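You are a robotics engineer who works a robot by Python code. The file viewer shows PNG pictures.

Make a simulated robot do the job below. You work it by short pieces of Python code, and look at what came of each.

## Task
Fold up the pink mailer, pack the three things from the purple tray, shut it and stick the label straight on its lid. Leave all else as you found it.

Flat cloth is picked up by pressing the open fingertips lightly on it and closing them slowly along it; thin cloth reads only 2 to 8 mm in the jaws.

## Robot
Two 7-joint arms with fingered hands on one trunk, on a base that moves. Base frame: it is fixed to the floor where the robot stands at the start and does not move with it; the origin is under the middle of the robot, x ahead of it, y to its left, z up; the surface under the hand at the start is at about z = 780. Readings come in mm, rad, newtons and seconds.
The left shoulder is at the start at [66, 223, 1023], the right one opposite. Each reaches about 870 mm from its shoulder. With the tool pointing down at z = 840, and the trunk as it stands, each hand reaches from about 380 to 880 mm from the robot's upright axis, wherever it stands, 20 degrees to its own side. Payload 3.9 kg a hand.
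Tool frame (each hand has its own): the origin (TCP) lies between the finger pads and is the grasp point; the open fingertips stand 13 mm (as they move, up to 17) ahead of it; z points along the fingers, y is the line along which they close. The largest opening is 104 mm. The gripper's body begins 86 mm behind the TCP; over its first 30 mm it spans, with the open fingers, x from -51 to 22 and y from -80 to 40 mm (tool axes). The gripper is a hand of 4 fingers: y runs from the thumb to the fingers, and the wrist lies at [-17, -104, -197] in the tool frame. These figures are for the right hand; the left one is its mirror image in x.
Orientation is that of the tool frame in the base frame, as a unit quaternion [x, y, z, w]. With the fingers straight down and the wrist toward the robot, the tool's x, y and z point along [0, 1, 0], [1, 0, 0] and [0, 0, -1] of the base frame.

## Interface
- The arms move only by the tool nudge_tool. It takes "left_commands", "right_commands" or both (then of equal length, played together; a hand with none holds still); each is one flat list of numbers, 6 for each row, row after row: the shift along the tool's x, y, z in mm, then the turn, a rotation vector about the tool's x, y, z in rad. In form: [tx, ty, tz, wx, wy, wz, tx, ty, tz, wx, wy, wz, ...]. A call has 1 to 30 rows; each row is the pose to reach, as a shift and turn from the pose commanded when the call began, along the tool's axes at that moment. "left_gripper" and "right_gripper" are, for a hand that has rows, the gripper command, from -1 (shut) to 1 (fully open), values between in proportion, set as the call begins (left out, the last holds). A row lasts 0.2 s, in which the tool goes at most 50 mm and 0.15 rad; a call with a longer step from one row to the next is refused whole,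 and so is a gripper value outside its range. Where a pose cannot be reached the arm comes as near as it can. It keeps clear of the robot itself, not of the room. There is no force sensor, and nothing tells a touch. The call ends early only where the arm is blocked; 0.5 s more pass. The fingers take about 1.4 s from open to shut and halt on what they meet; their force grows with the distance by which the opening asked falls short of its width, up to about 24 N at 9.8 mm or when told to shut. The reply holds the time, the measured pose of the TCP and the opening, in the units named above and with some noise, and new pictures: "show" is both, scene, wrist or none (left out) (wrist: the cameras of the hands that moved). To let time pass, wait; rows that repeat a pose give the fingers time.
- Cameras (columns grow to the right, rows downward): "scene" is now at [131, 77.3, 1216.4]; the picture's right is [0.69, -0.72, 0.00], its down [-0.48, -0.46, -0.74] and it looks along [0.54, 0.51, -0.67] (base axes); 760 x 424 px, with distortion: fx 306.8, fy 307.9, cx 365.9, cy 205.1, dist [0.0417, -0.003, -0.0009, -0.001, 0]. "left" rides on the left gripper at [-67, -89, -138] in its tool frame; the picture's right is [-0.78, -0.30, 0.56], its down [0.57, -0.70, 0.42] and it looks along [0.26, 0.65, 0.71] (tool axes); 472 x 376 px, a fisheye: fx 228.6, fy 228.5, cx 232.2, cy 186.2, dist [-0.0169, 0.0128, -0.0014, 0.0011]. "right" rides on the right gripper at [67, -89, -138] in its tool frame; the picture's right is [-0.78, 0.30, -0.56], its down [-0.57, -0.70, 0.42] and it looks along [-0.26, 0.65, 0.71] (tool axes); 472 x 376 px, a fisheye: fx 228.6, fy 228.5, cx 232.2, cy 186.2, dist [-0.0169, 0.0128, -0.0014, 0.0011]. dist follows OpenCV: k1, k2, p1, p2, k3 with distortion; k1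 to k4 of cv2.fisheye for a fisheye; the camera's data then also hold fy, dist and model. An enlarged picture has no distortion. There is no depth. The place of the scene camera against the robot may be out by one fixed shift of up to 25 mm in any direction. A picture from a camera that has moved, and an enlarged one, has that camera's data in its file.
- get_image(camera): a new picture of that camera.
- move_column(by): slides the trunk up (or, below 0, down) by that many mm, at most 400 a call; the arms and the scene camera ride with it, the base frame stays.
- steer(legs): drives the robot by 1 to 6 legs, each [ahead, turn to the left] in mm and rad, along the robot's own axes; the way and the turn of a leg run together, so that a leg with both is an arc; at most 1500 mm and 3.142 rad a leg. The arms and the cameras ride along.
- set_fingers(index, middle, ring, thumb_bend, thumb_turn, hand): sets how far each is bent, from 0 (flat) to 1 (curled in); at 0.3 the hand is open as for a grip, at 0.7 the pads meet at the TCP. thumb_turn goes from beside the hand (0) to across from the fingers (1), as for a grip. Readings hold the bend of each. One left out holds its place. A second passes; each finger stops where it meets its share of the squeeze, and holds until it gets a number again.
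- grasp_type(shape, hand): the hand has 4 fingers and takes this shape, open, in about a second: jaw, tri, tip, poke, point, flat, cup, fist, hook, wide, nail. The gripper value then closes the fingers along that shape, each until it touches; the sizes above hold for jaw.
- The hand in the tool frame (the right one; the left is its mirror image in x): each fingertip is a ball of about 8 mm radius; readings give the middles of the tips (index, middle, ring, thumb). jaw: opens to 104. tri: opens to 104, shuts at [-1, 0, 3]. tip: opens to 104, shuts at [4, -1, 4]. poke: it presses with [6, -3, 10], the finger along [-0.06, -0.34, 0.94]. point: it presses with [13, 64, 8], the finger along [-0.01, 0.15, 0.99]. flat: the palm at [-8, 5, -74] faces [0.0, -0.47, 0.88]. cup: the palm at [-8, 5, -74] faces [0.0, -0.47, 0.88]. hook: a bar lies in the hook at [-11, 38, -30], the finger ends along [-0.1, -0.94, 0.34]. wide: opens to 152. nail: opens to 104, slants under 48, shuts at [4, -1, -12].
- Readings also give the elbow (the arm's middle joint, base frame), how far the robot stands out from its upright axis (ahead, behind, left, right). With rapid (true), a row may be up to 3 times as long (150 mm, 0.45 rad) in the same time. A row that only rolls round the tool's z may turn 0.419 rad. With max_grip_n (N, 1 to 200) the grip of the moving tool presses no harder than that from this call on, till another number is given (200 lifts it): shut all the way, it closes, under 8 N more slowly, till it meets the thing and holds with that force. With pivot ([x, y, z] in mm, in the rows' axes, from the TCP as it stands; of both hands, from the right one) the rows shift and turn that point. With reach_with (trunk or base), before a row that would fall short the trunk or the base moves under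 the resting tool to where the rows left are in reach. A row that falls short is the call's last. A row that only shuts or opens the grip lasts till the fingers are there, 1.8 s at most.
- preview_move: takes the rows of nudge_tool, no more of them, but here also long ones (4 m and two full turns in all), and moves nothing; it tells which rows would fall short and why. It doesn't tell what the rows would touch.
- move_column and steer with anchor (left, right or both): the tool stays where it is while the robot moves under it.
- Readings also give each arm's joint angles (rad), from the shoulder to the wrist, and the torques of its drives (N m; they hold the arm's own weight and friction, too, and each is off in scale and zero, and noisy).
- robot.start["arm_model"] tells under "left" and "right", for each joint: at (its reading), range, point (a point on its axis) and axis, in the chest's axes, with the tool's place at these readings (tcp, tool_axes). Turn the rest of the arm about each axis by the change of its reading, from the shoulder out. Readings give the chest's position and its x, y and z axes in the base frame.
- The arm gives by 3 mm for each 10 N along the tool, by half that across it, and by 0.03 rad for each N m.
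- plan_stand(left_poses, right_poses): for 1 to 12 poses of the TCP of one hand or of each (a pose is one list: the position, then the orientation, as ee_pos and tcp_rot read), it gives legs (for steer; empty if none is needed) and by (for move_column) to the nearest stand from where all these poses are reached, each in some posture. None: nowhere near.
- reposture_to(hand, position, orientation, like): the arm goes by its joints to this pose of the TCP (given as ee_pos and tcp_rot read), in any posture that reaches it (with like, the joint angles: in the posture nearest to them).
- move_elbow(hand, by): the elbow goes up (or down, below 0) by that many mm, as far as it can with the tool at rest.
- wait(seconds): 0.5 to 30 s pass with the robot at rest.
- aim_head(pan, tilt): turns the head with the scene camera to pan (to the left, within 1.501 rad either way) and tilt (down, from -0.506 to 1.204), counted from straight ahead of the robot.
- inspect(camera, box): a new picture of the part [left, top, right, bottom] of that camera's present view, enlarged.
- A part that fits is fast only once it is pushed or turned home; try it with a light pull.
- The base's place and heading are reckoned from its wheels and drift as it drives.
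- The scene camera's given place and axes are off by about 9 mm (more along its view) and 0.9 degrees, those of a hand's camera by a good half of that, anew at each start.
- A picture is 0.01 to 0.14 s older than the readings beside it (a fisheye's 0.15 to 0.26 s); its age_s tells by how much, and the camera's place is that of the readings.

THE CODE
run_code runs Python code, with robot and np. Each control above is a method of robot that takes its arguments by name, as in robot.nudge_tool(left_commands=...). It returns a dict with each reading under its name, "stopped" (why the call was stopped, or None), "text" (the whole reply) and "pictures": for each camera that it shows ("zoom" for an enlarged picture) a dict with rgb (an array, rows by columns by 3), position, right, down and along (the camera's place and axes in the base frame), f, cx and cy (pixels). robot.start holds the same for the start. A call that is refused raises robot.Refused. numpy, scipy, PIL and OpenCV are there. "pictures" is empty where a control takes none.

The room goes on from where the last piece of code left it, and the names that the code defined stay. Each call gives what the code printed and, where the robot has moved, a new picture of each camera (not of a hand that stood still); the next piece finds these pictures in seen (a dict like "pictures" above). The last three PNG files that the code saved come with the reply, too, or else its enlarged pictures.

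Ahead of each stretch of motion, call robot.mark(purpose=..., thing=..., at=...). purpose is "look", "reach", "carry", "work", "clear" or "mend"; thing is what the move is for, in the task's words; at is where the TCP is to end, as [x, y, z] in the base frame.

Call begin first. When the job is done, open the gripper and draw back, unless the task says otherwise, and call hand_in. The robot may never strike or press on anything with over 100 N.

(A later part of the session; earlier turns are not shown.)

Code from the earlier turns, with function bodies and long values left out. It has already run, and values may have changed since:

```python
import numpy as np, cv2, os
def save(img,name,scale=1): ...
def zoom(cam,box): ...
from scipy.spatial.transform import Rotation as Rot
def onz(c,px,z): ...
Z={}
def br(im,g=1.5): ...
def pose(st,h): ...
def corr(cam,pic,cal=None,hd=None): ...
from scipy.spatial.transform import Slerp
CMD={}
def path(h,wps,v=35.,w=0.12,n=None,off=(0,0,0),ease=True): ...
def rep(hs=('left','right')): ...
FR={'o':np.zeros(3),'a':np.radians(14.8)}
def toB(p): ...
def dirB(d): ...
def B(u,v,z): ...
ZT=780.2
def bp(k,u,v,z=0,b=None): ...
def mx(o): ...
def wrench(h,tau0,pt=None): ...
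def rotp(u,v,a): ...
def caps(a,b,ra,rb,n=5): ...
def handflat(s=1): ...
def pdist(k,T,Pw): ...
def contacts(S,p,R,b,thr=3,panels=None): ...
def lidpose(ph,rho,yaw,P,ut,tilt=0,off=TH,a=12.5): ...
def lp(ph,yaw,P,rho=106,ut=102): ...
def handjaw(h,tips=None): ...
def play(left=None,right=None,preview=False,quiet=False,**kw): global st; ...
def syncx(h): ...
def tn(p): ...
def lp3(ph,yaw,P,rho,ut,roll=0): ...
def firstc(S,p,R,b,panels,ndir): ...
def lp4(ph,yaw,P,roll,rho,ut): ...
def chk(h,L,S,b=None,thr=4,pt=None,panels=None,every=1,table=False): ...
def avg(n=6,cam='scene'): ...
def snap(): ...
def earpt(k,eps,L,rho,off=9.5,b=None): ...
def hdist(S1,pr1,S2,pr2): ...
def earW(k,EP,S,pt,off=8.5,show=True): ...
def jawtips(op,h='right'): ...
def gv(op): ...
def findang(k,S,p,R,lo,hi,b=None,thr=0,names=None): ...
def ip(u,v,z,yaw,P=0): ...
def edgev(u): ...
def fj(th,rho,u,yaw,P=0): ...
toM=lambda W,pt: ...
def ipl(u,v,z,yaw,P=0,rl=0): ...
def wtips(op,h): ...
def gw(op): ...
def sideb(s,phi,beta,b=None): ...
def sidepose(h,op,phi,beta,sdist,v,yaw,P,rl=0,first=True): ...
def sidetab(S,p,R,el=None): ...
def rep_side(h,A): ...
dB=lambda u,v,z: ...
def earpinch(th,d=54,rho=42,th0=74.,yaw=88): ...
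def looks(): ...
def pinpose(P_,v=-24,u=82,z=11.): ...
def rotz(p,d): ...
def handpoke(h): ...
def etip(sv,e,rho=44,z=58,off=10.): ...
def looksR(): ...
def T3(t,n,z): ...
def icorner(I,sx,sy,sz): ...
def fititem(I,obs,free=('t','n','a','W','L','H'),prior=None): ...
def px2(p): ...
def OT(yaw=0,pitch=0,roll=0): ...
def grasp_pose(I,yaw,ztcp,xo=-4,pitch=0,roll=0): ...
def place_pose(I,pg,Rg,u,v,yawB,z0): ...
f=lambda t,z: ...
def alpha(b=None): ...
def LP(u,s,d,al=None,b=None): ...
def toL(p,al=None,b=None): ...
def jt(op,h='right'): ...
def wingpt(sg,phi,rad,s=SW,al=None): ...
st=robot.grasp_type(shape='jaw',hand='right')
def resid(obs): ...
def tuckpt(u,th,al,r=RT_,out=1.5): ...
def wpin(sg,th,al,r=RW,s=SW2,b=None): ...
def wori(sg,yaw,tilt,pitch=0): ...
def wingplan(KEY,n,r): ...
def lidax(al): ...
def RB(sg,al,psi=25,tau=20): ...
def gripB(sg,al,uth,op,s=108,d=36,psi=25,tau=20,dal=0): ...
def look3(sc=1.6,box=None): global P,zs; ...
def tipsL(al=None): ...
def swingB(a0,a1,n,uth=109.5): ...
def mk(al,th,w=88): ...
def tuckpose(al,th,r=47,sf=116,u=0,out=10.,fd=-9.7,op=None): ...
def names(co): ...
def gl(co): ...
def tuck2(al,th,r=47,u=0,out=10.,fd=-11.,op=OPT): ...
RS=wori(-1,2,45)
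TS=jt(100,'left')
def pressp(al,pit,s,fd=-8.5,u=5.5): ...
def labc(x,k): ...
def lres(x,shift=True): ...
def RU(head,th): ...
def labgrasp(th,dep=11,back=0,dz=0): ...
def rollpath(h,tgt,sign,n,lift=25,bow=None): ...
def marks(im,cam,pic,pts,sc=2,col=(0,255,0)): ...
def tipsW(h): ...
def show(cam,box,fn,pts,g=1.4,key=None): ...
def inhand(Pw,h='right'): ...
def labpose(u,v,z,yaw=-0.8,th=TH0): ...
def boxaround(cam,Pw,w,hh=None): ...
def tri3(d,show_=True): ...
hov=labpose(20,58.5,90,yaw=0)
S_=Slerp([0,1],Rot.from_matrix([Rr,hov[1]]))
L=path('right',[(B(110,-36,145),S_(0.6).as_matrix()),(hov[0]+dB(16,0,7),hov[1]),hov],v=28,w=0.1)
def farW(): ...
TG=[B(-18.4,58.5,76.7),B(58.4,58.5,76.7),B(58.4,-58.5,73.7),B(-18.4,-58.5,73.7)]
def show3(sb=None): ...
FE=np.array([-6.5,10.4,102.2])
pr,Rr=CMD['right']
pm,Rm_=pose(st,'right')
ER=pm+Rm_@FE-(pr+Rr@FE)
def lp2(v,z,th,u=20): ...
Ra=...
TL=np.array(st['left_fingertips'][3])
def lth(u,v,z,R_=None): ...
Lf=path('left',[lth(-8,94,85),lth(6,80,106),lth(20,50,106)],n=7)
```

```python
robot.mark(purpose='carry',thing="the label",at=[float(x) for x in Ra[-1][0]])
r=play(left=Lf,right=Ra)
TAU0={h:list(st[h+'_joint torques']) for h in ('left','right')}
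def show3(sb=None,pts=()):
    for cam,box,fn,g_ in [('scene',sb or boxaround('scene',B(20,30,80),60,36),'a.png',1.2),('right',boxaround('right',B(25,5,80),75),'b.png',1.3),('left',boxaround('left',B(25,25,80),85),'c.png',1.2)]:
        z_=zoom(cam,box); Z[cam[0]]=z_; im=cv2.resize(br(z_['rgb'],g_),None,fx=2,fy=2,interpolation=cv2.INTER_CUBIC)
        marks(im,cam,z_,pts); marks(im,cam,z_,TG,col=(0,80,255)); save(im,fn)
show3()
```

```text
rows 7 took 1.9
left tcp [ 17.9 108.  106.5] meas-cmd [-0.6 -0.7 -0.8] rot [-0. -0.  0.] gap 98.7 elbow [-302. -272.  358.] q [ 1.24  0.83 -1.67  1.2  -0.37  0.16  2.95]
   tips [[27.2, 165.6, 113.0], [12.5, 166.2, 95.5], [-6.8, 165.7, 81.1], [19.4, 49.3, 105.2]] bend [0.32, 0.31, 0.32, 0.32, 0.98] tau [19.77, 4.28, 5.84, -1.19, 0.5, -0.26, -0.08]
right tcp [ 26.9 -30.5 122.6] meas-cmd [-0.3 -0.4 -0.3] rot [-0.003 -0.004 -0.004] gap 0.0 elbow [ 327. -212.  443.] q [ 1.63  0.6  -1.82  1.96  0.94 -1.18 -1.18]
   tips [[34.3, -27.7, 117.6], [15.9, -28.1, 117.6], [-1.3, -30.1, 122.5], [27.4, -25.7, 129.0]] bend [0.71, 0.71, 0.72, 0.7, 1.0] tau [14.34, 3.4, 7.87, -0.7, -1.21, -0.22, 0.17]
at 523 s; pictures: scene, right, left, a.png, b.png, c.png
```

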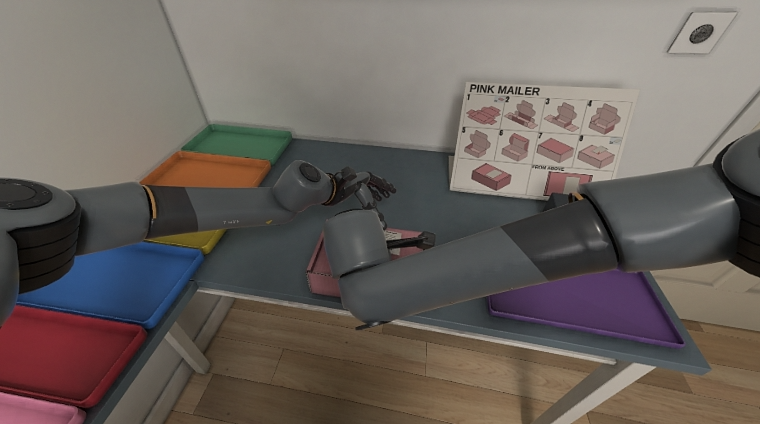

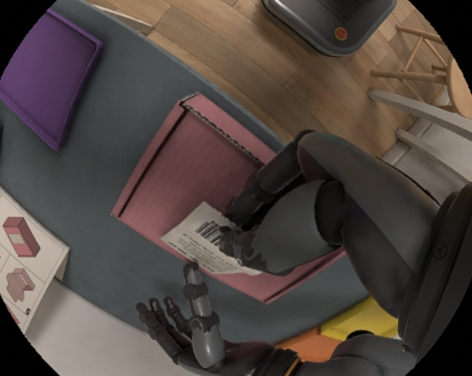

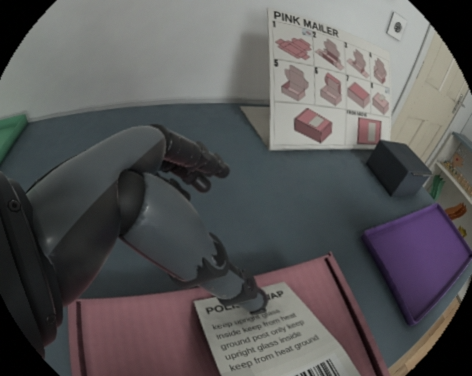

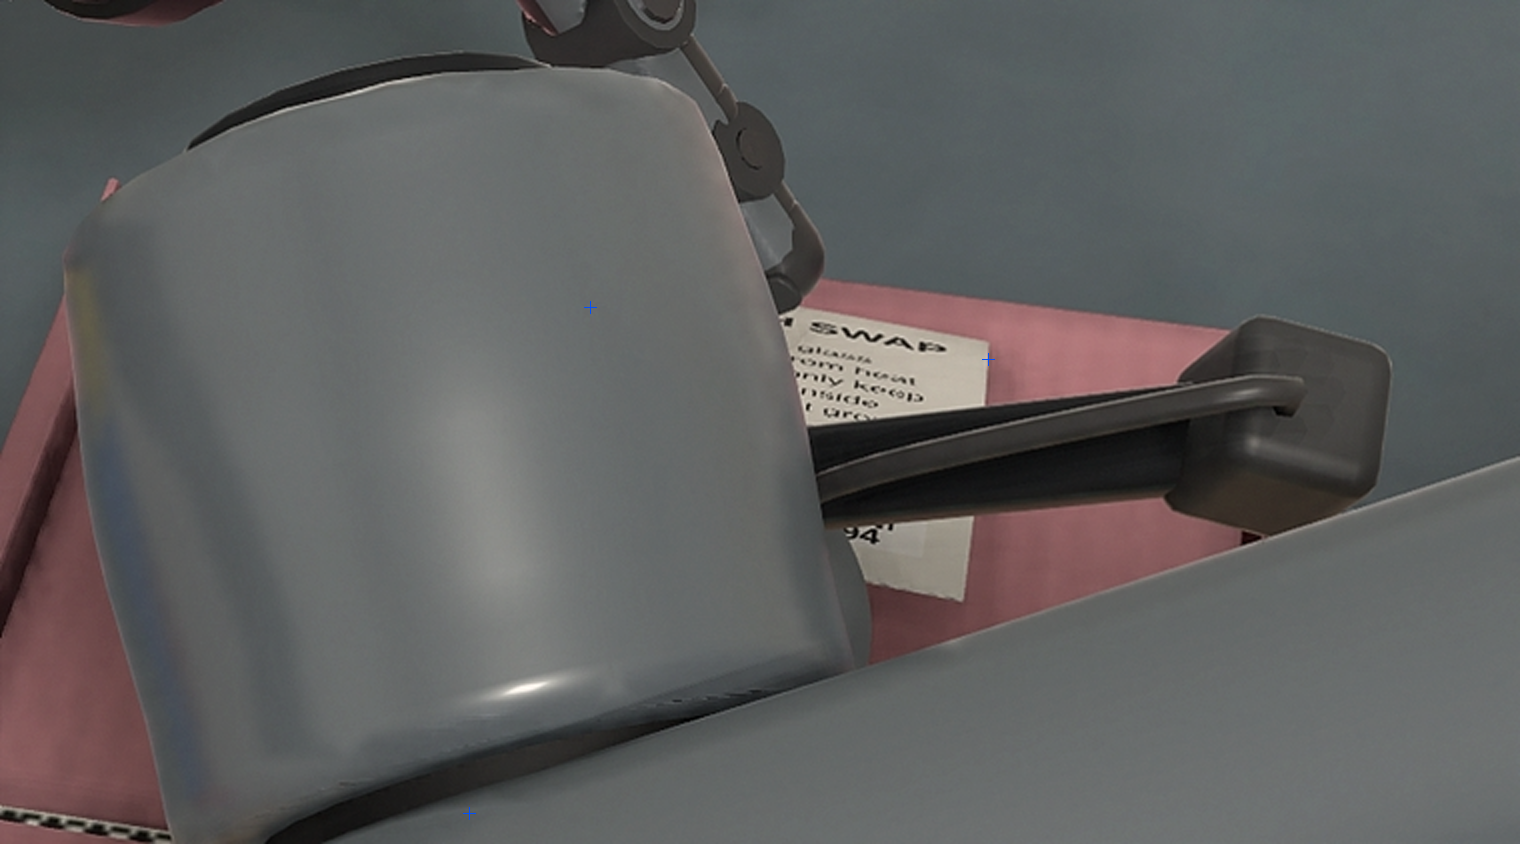

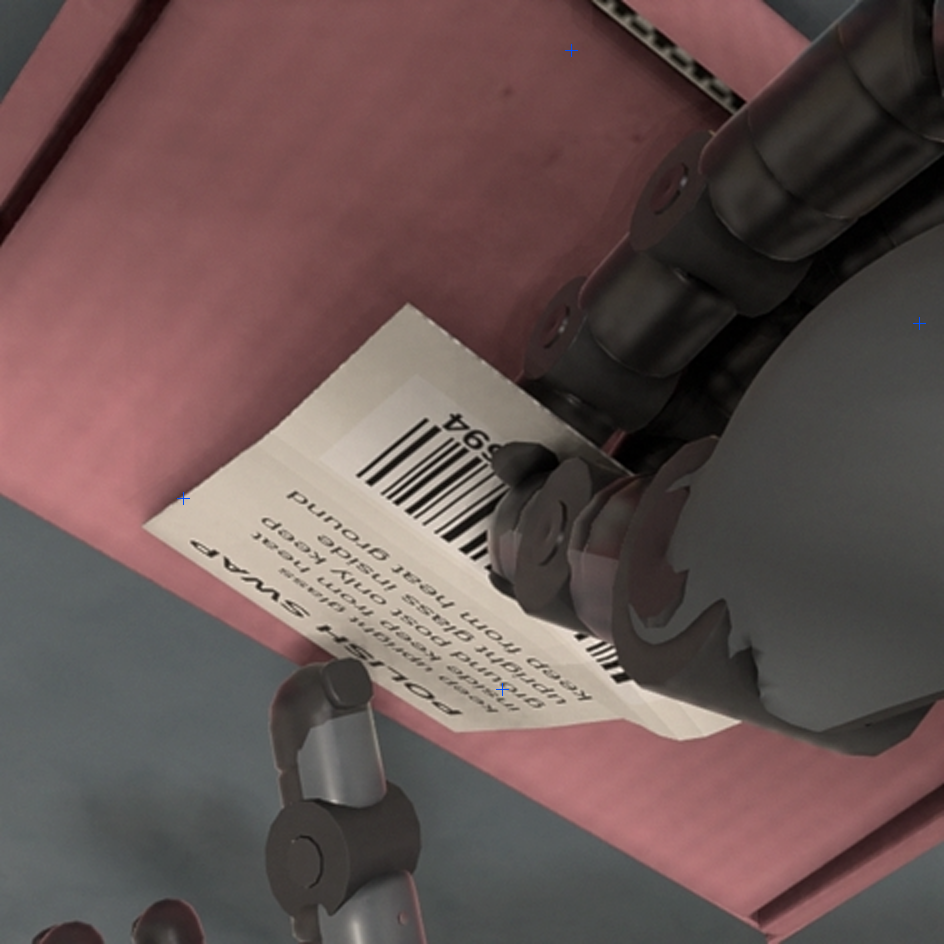

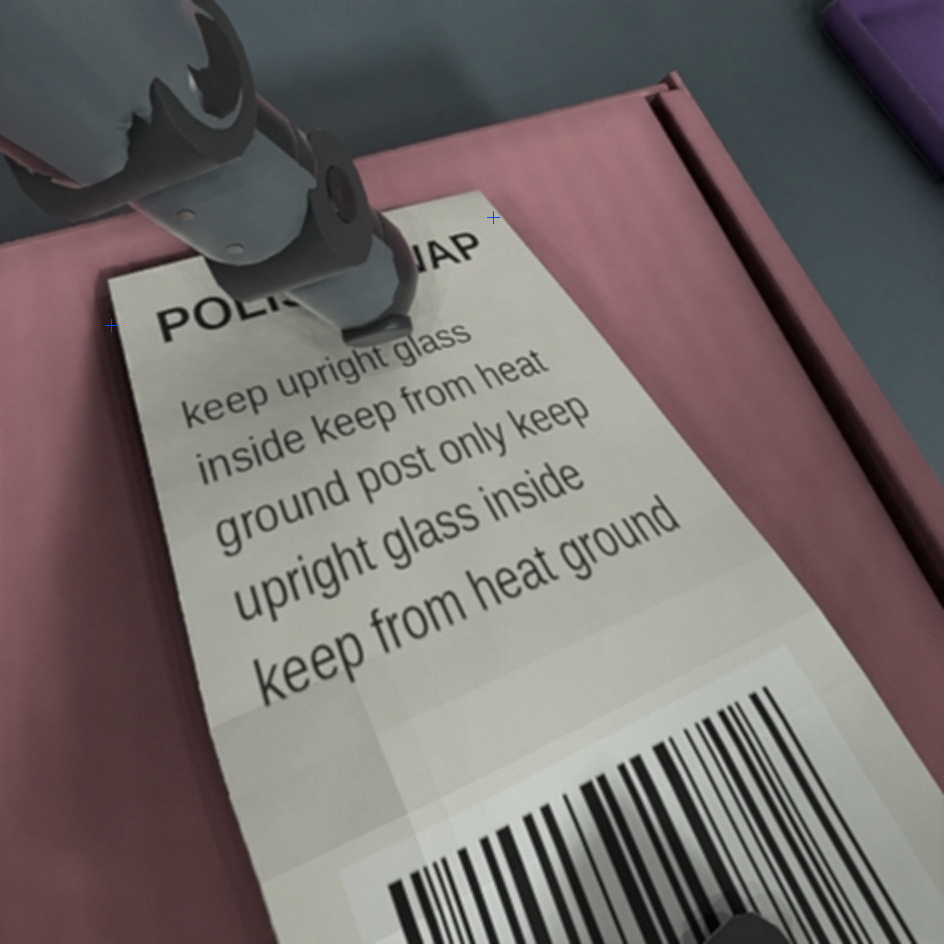

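```python
o=tri3({'BL':dict(l=(108,281),r=(458,732)),'BR':dict(s=(989,342),l=(478,190),r=(143,525)),'BRsl':dict(s=(989,342),l=(478,190)),'BRlr':dict(l=(478,190),r=(143,525)),'FR':dict(s=(964,601),r=(408,303))})
def onlid(k,px,z=76.0): return np.round(toB(onz(corr({'s':'scene','l':'left','r':'right'}[k],Z[k]),px2(px),ZT+z))[:2],1)
print('left: BL',onlid('l',(108,281)),'BR',onlid('l',(478,190)),'lid back edge',onlid('l',(0,245)),onlid('l',(360,159)),onlid('l',(640,95)),'lid right edge',onlid('l',(645,100)),onlid('l',(944,603),75))
print('right: BL',onlid('r',(458,732)),'BR',onlid('r',(143,525)),'lid back edge',onlid('r',(0,493)),onlid('r',(270,655)),onlid('r',(750,925)))
print('scene: BR',onlid('s',(989,342)),'lid back edge',onlid('s',(830,281)),onlid('s',(1225,331)))
```

```text
BL [-16.4  65.3  83.9] [2.5 2.5] in hand [-43.7  -2.3 103.2]
BR [59.2 65.3 76.7] [2.1 1.7 3.8] in hand [ 31.9   4.6 106.2]
BRsl [58.2 64.3 75.3] [0.2 0.2] in hand [ 31.    6.2 105.9]
BRlr [59.6 65.7 77.8] [2.7 2.7] in hand [ 32.3   3.4 106.2]
FR [ 59.7 -26.5 108.9] [0.6 0.6] in hand [32.8 11.1  9.1]
left: BL [-17.7  65.8] BR [58.1 64.3] lid back edge [-35.6  76.4] [36.  75.9] [106.5  74.8] lid right edge [107.   73.5] [106.3 -14.7]
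right: BL [-20.  76.] BR [60.7 70.5] lid back edge [86.  82.2] [22.8 83.9] [-110.5   82.5]
scene: BR [58.1 63.5] lid back edge [26.2 74.2] [102.3  74.2]
at 523 s; pictures: none, as the robot has not moved
```

```python
pr,Rr=CMD['right']
Ra=[(pr+dB(0,a_,b_),Rr) for a_,b_ in [(-3,0),(-6,-0.5),(-7.5,-2.5),(-8.3,-4.5)]]
robot.mark(purpose='carry',thing="the label",at=[float(x) for x in Ra[-1][0]])
r=play(right=Ra)
show3()
```

```text
rows 4 took 1.0
right tcp [ 27.1 -38.3 118.6] meas-cmd [-0.   0.1  0.2] rot [-0.003 -0.004 -0.004] gap 0.0 elbow [ 324. -212.  442.] q [ 1.62  0.6  -1.83  1.98  0.92 -1.19 -1.16]
   tips [[34.6, -35.5, 113.6], [16.2, -35.9, 113.6], [-1.1, -37.9, 118.5], [27.6, -33.5, 125.0]] bend [0.71, 0.71, 0.72, 0.7, 1.0] tau [14.56, 5.23, 6.96, -0.12, -1.19, -0.25, 0.13]
at 524 s; pictures: scene, right, a.png, b.png, c.png
```

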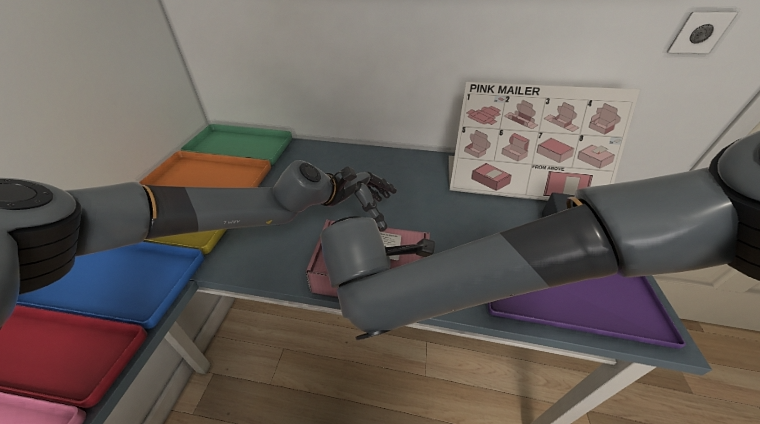

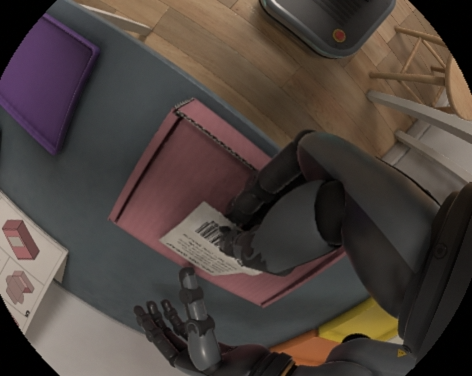

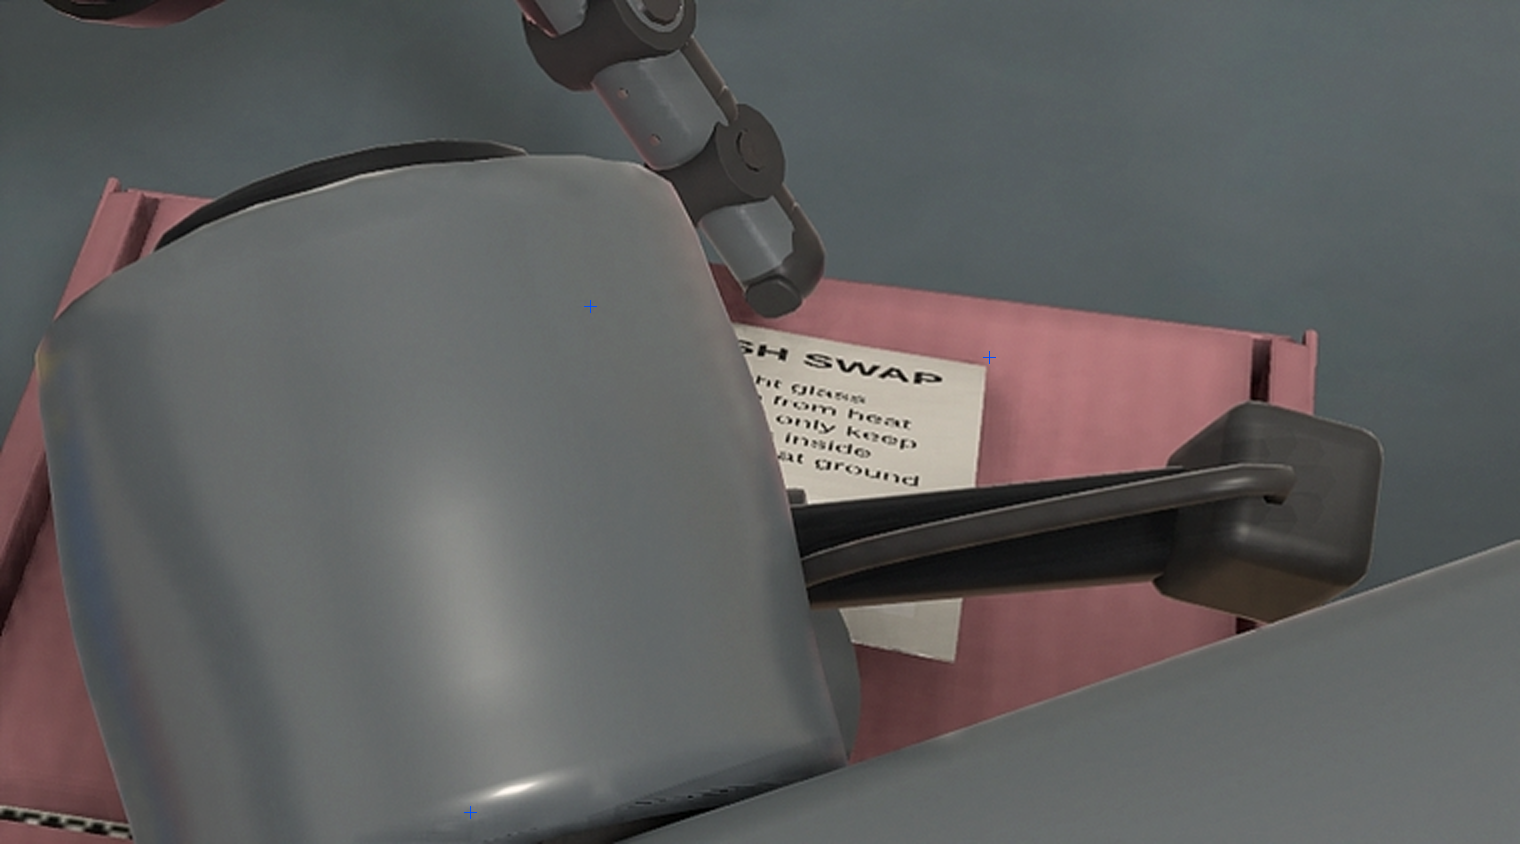

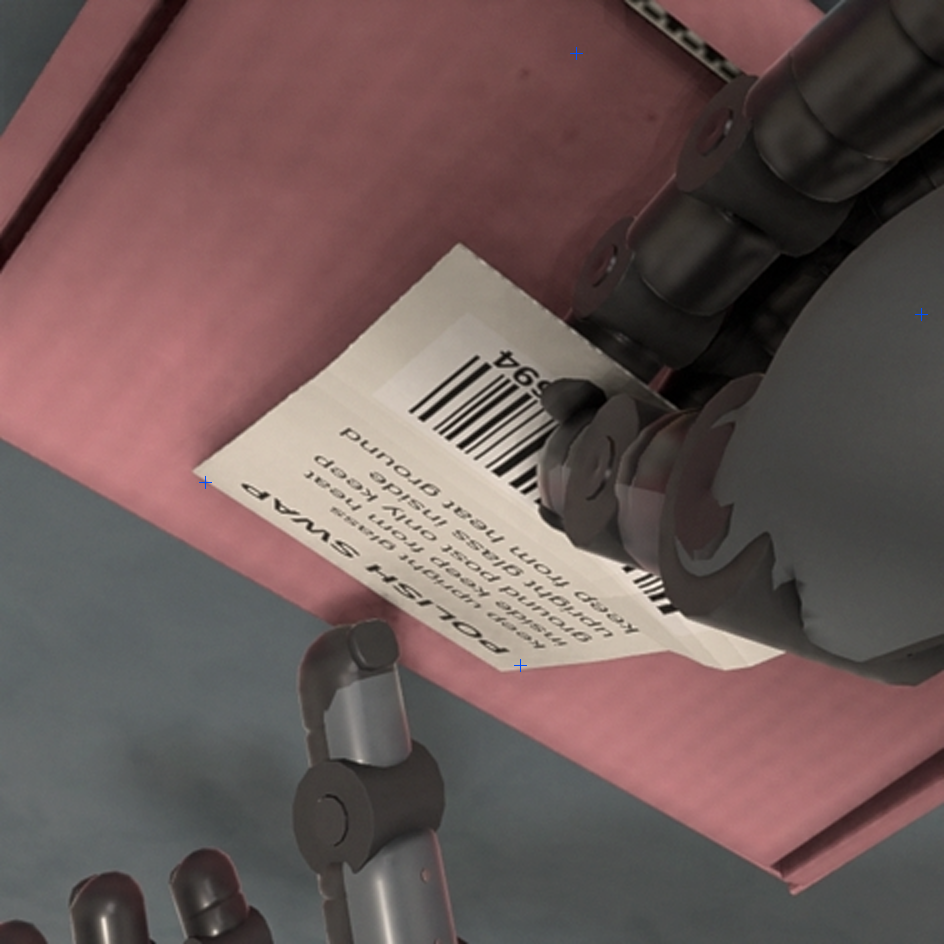

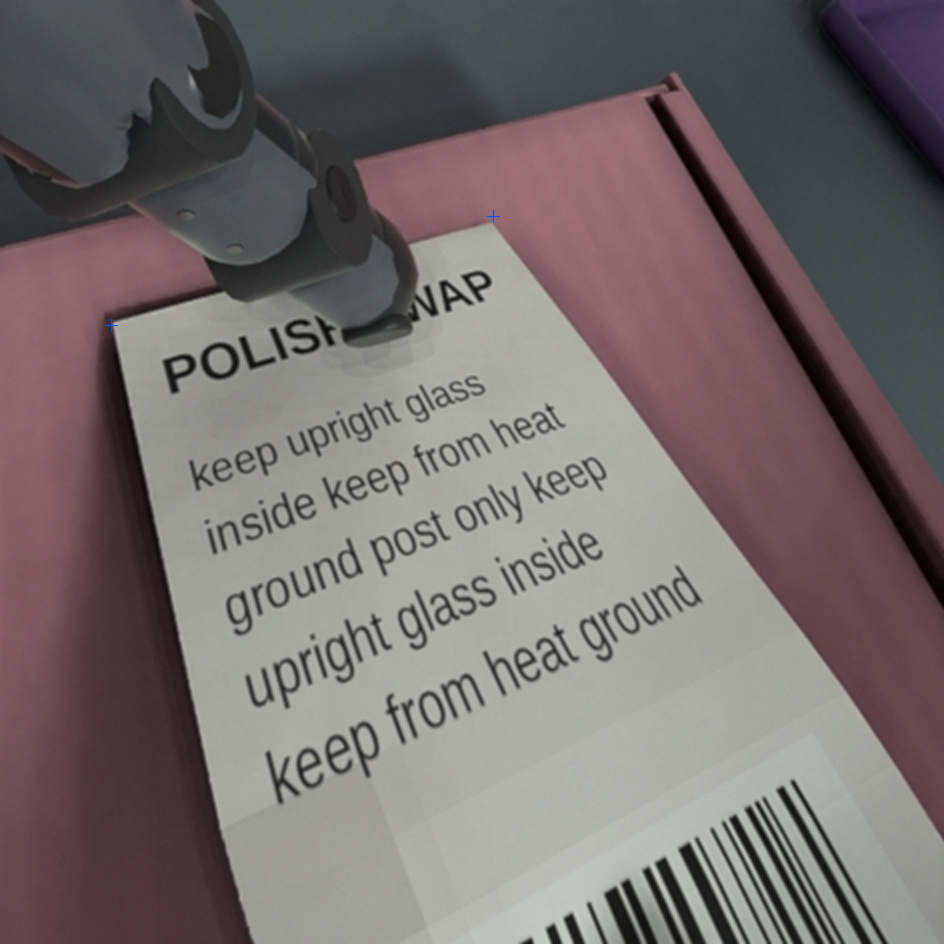

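```python
pr,Rr=CMD['right']
R27=RU(FR['a']+np.radians(0.1),27)
Ra=path('right',[(pr+dB(0,-2.3,-8),R27)],n=3)
Lf=[lth(20.5,v_,z_) for v_,z_ in [(49,101),(47.5,96),(46.5,91),(46,87),(46,84.5),(46,82.5)]]
robot.mark(purpose='work',thing="the label",at=[float(x) for x in Lf[-1][0]])
r=play(left=Lf,right=Ra)
print(wrench('left',TAU0['left']))
show3()
```

```text
rows 6 took 1.6
left tcp [ 18.4 103.9  83.6] meas-cmd [-0.6 -0.9 -0.2] rot [-0.006 -0.    -0.001] gap 99.5 elbow [-300. -275.  348.] q [ 1.18  0.8  -1.66  1.19 -0.28  0.13  2.83]
   tips [[27.7, 161.5, 89.8], [13.1, 162.0, 72.3], [-6.3, 161.4, 57.9], [20.9, 44.9, 83.8]] bend [0.32, 0.31, 0.32, 0.31, 0.97] tau [19.57, 3.8, 5.12, -0.67, 0.17, -0.29, -0.12]
right tcp [ 28.4 -41.5 109.5] meas-cmd [ 1.2 -0.8 -0.9] rot [-0.003 -0.003 -0.002] gap 0.0 elbow [ 328. -211.  440.] q [ 1.61  0.6  -1.81  1.96  1.   -1.16 -1.21]
   tips [[35.8, -39.0, 104.3], [17.8, -39.1, 103.7], [0.2, -41.2, 109.4], [28.9, -36.3, 115.6]] bend [0.71, 0.71, 0.72, 0.7, 1.0] tau [14.93, 3.38, 7.66, -0.22, -1.14, -0.17, 0.2]
[ 0.5 -0.6 -0.7]
at 526 s; pictures: scene, right, left, a.png, b.png, c.png
```

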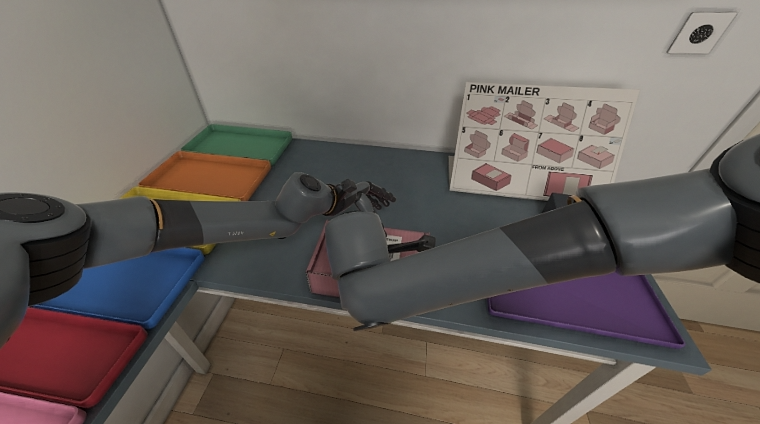

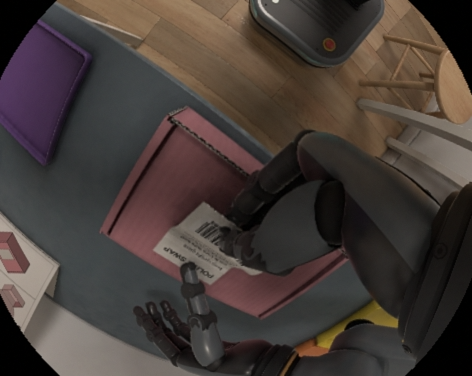

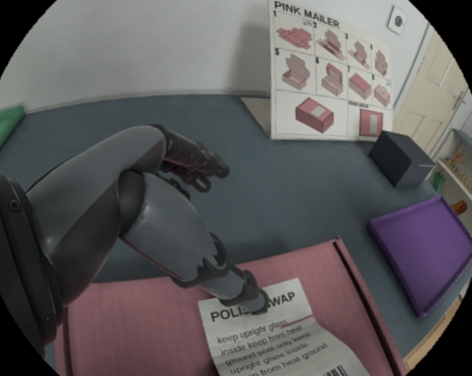

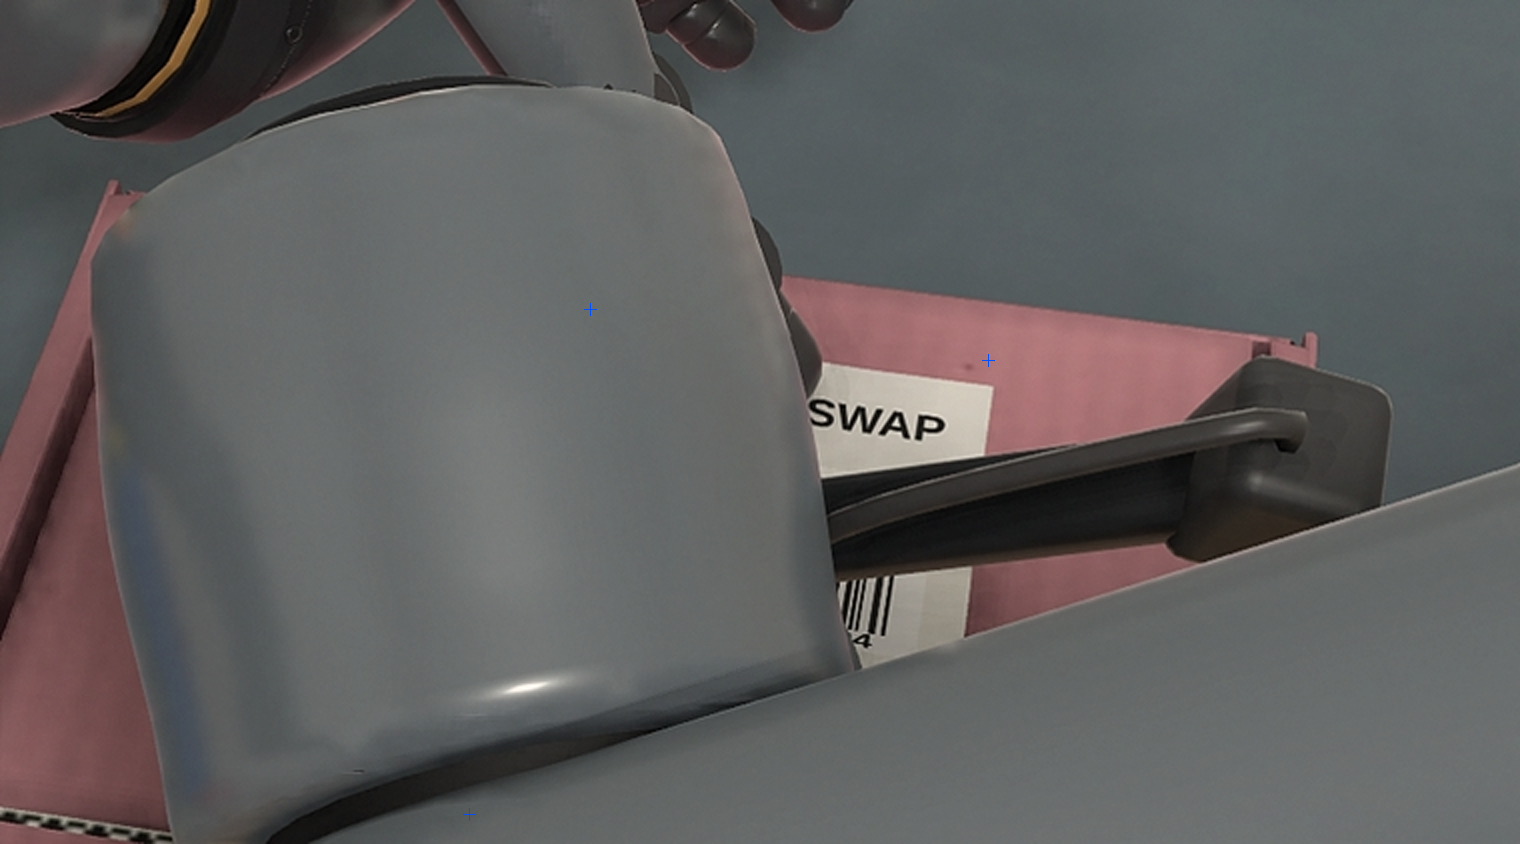

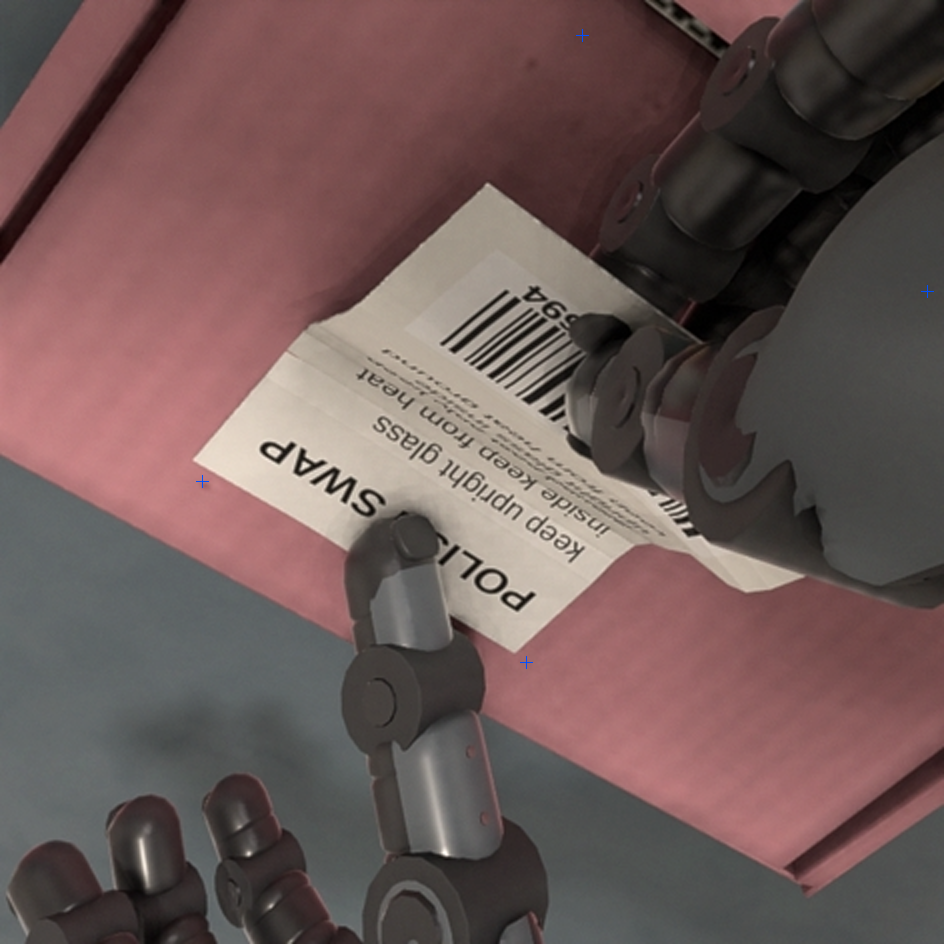

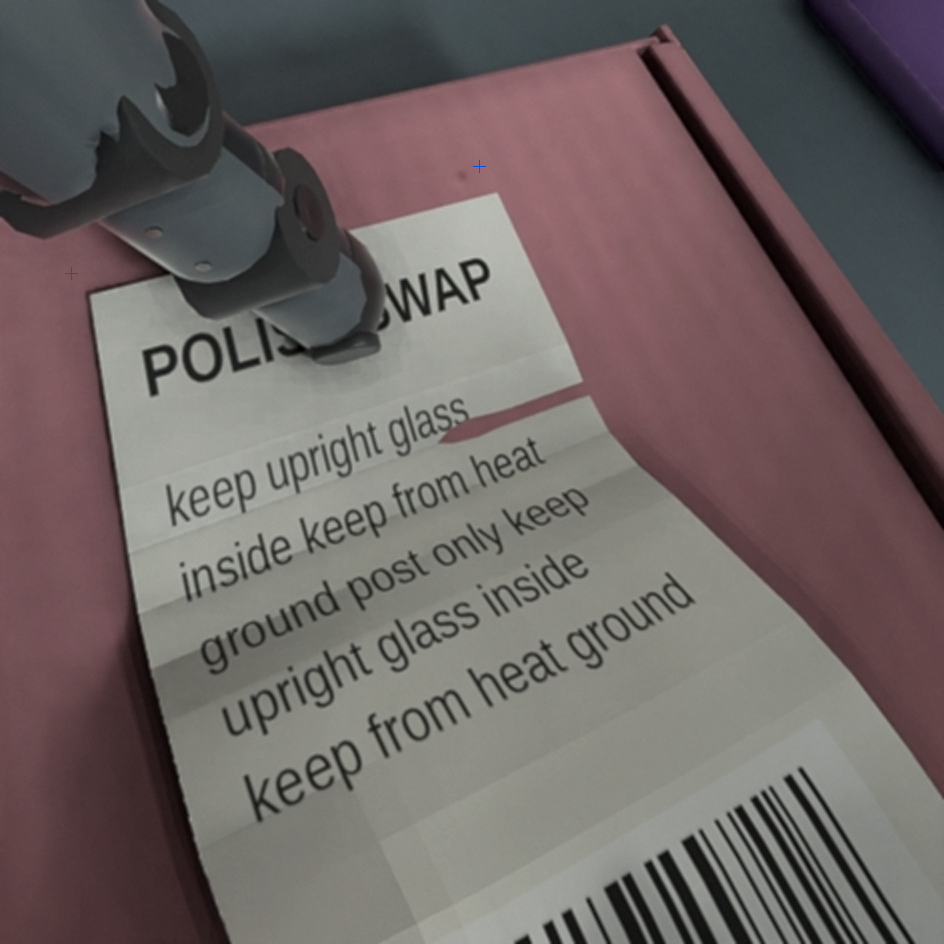

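```python
print('left: BL',onlid('l',(88,294)),'BR',onlid('l',(498,193)),'L edge',onlid('l',(135,600),75),'R edge',onlid('l',(584,381),75.2),'lid back edge',onlid('l',(250,124)),onlid('l',(630,43)),'lid right edge',onlid('l',(637,55)),onlid('l',(944,522),75))
print('right: BL',onlid('r',(516,653)),'BR',onlid('r',(193,459)),'lid back edge',onlid('r',(0,455)),onlid('r',(350,640)),onlid('r',(780,872)))
print('scene: BR',onlid('s',(993,386)),'edge',onlid('s',(825,363)),'lid back edge',onlid('s',(790,276)),onlid('s',(1245,336)))
```

```text
left: BL [-16.2  55. ] BR [59.9 53.4] L edge [-16.5  17.6] R edge [59.3 22.8] lid back edge [18.1 76.3] [106.9  75.6] lid right edge [106.6  72.7] [106.5  -9.1]
right: BL [-15.7  58.4] BR [62.5 55.5] lid back edge [91.1 78. ] [12.9 77.3] [-106.5   77.6]
scene: BR [59.9 52.7] edge [28. 53.] lid back edge [18.3 74.6] [106.2  74. ]
at 526 s; pictures: none, as the robot has not moved
```

```python
pr,Rr=CMD['right']
robot.mark(purpose='clear',thing="the label",at=[float(x) for x in pr+dB(0,-55,4)])
st=robot.set_fingers(thumb_bend=0.55,hand='right'); print(st['right_fingertips'],st['right_bend'],st['stopped'])
Ra=[(pr+dB(0,a_,b_),Rr) for a_,b_ in [(-5,0),(-14,0),(-26,0),(-40,1),(-55,4)]]
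r=play(right=Ra)
print(st['right_fingertips'],wrench('left',TAU0['left']))
show3()
```

```text
[[7.0, 5.0, 3.8], [-10.6, 4.0, 4.8], [-28.2, -0.1, 0.3], [-3.4, -27.4, 2.6]] [0.71, 0.71, 0.72, 0.6, 1.0] None
rows 5 took 1.9
right tcp [ 25.2 -95.1 113.2] meas-cmd [-2.   0.6 -1.2] rot [ 0.001 -0.004 -0.004] gap 17.4 elbow [ 330. -211.  439.] q [ 1.61  0.61 -1.81  2.12  0.95 -1.25 -1.08]
   tips [[32.8, -93.7, 108.1], [14.6, -92.6, 107.4], [-3.0, -94.7, 113.0], [21.7, -80.4, 136.4]] bend [0.71, 0.71, 0.72, 0.6, 1.0] tau [14.62, 2.92, 7.16, 0.24, -1.08, -0.38, 0.16]
[[7.6, 3.9, 3.6], [-10.6, 4.0, 4.8], [-28.2, -0.1, 0.3], [-3.4, -27.4, 2.6]] [-0.7 -1.  -1.2]
at 532 s; pictures: scene, right, left, a.png, b.png, c.png
```

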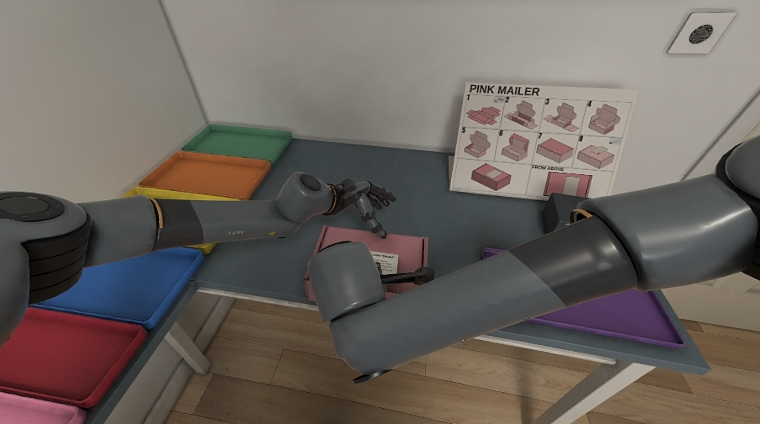

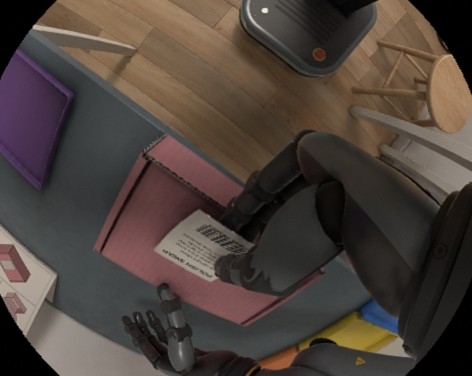

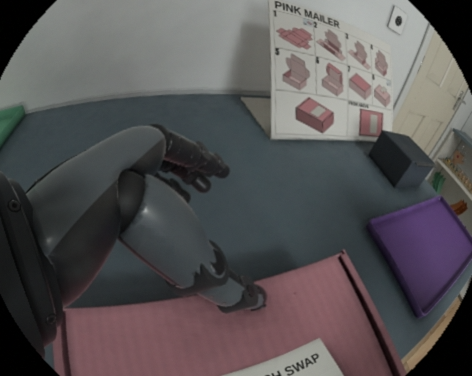

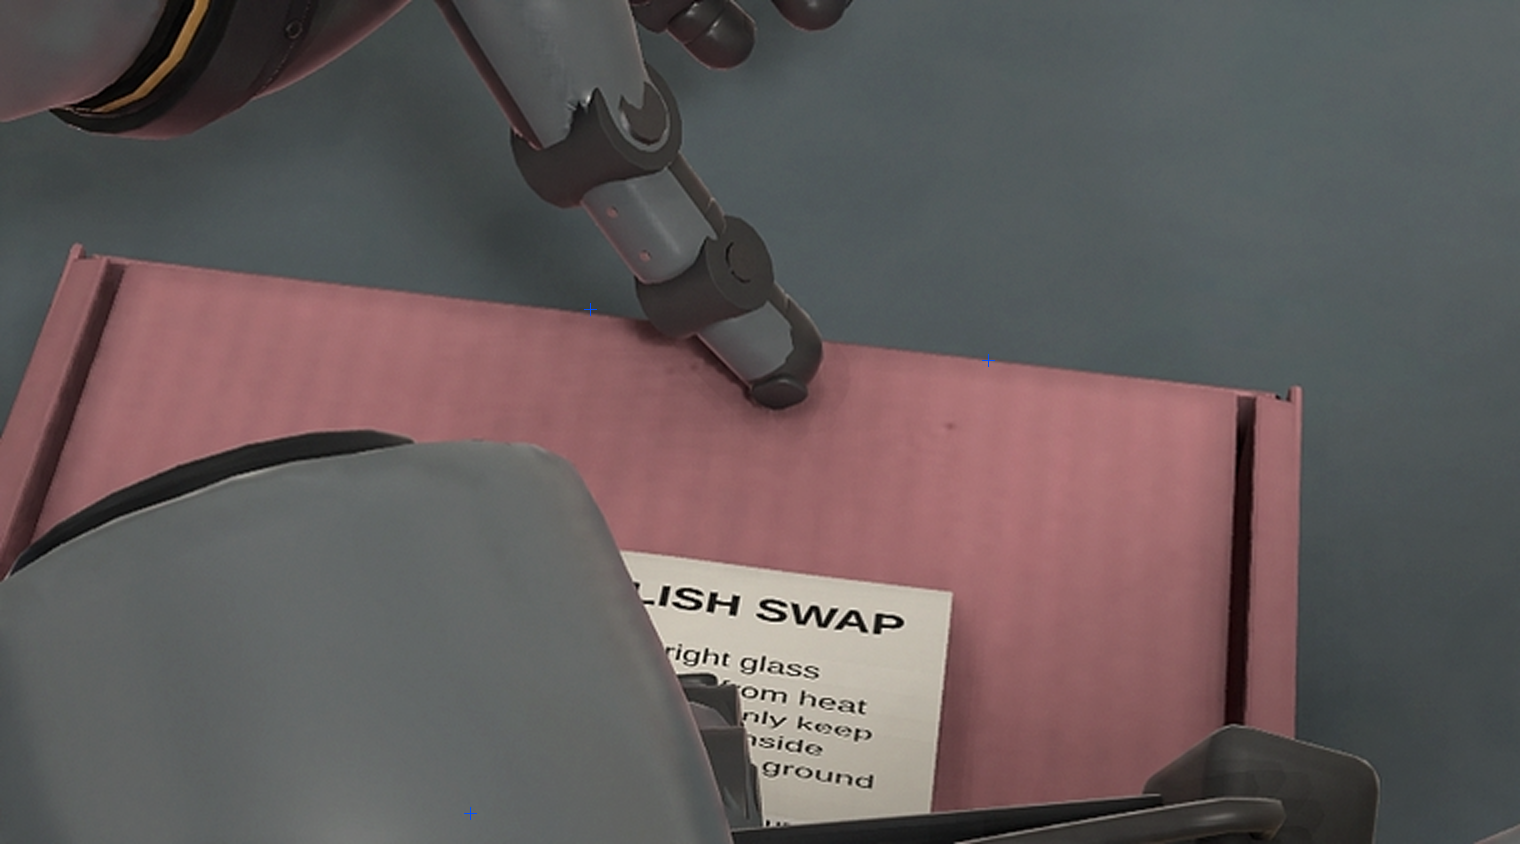

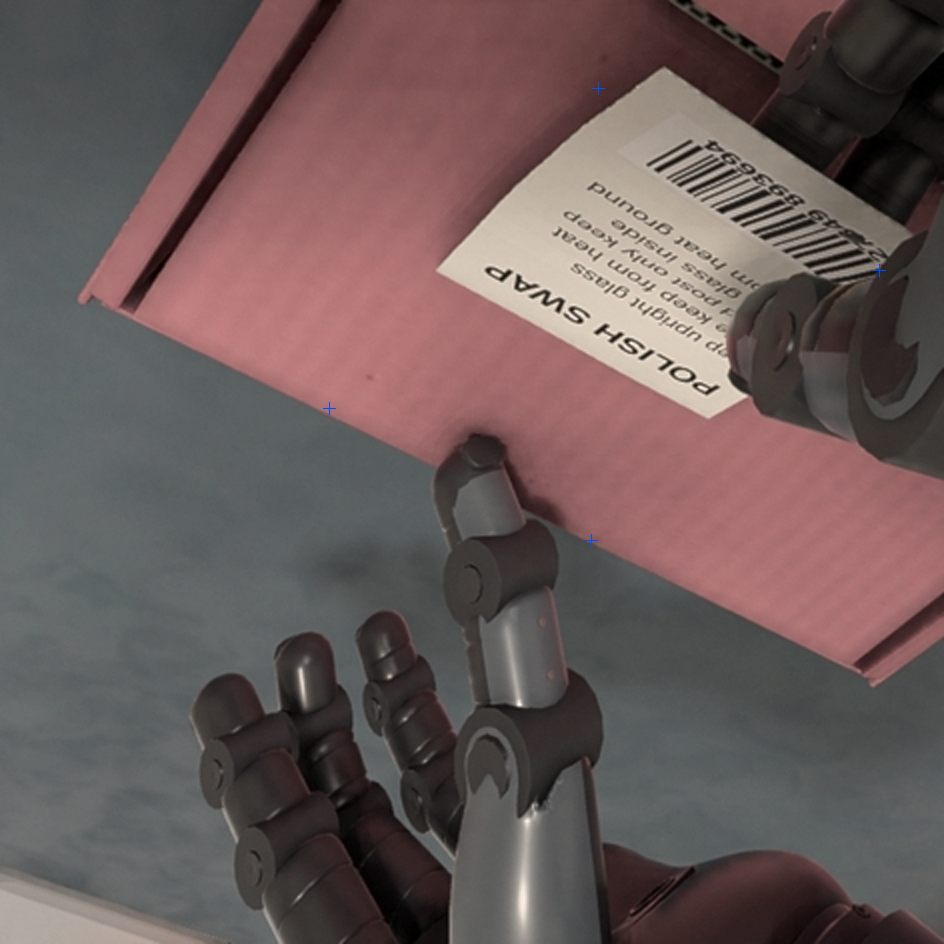

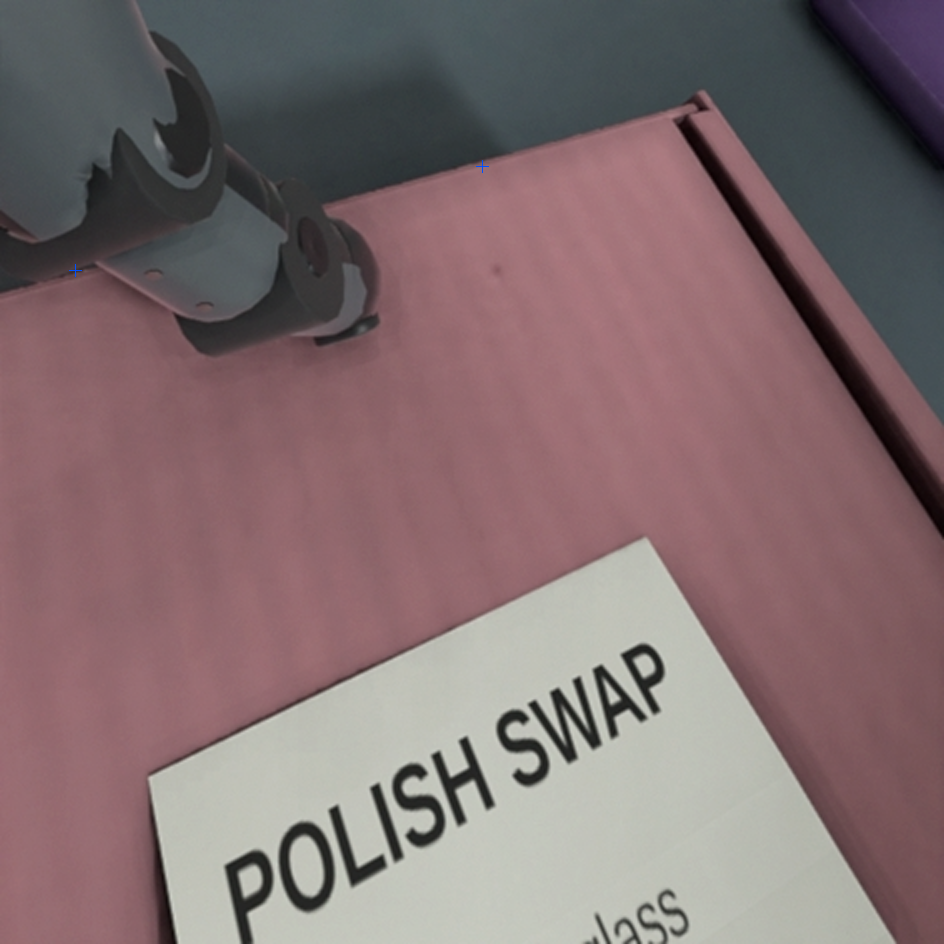

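```python
print('left: BL',onlid('l',(148,777),74.5),'BR',onlid('l',(646,537),74.5),'lid back edge',onlid('l',(0,293)),onlid('l',(670,109)),'lid right edge',onlid('l',(675,125)),onlid('l',(944,540),75))
print('scene: BR',onlid('s',(952,592),74.5),'edge',onlid('s',(625,552),74.5),'lid back edge',onlid('s',(130,260)),onlid('s',(1232,392)),'outer corners',onlid('s',(76,244),76.7),onlid('s',(1299,388),76.7))
o=tri3({'BL':dict(l=(148,777),r=(709,417)),'BR':dict(s=(952,592),l=(646,537),r=(436,271))})
zz=zoom('right',[185,180,275,270]); save(br(zz['rgb'],2.2),'a.png',2)
zz=zoom('scene',[290,215,450,315]); Z['bx3']=zz; save(br(zz['rgb'],1.3),'b.png',2)
rep()
```

```text
left: BL [-18.7   1.1] BR [57.4  2.6] lid back edge [-30.3  58.1] [105.7  60.4] lid right edge [104.5  57.1] [104.7 -11.3]
scene: BR [57.3  3. ] edge [-2.   1.8] lid back edge [-109.7   56.4] [104.4  58.9] outer corners [-121.1   58.1] [116.8  61.5]
BL [-17.4   2.   75.2] [1.7 1.7] in hand [-42.9 -10.3 103.7]
BR [58.2  3.3 75. ] [1.1 1.2 2.2] in hand [ 32.7 -10.5 105.1]
left tcp [ 19.  103.6  85.4] meas-cmd [-0.  -1.1  1.6] rot [-0.006 -0.    -0.001] gap 91.2 elbow [-299. -273.  342.] q [ 1.19  0.8  -1.66  1.19 -0.28  0.14  2.84]
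   tips [[28.3, 161.3, 91.6], [13.6, 161.7, 74.1], [-5.8, 161.1, 59.7], [21.9, 46.9, 85.3]] bend [0.32, 0.31, 0.32, 0.39, 0.98] tau [18.61, 4.47, 5.01, -0.99, 0.03, -0.43, -0.23]
right tcp [ 25.2 -95.1 113.2] meas-cmd [-2.   0.6 -1.2] rot [ 0.001 -0.004 -0.004] gap 17.4 elbow [ 330. -211.  439.] q [ 1.61  0.61 -1.81  2.12  0.95 -1.25 -1.08]
   tips [[32.8, -93.7, 108.1], [14.6, -92.6, 107.4], [-3.0, -94.7, 113.0], [21.7, -80.4, 136.4]] bend [0.71, 0.71, 0.72, 0.6, 1.0] tau [14.62, 2.92, 7.16, 0.24, -1.08, -0.38, 0.16]
at 532 s; pictures: a.png, b.png
```

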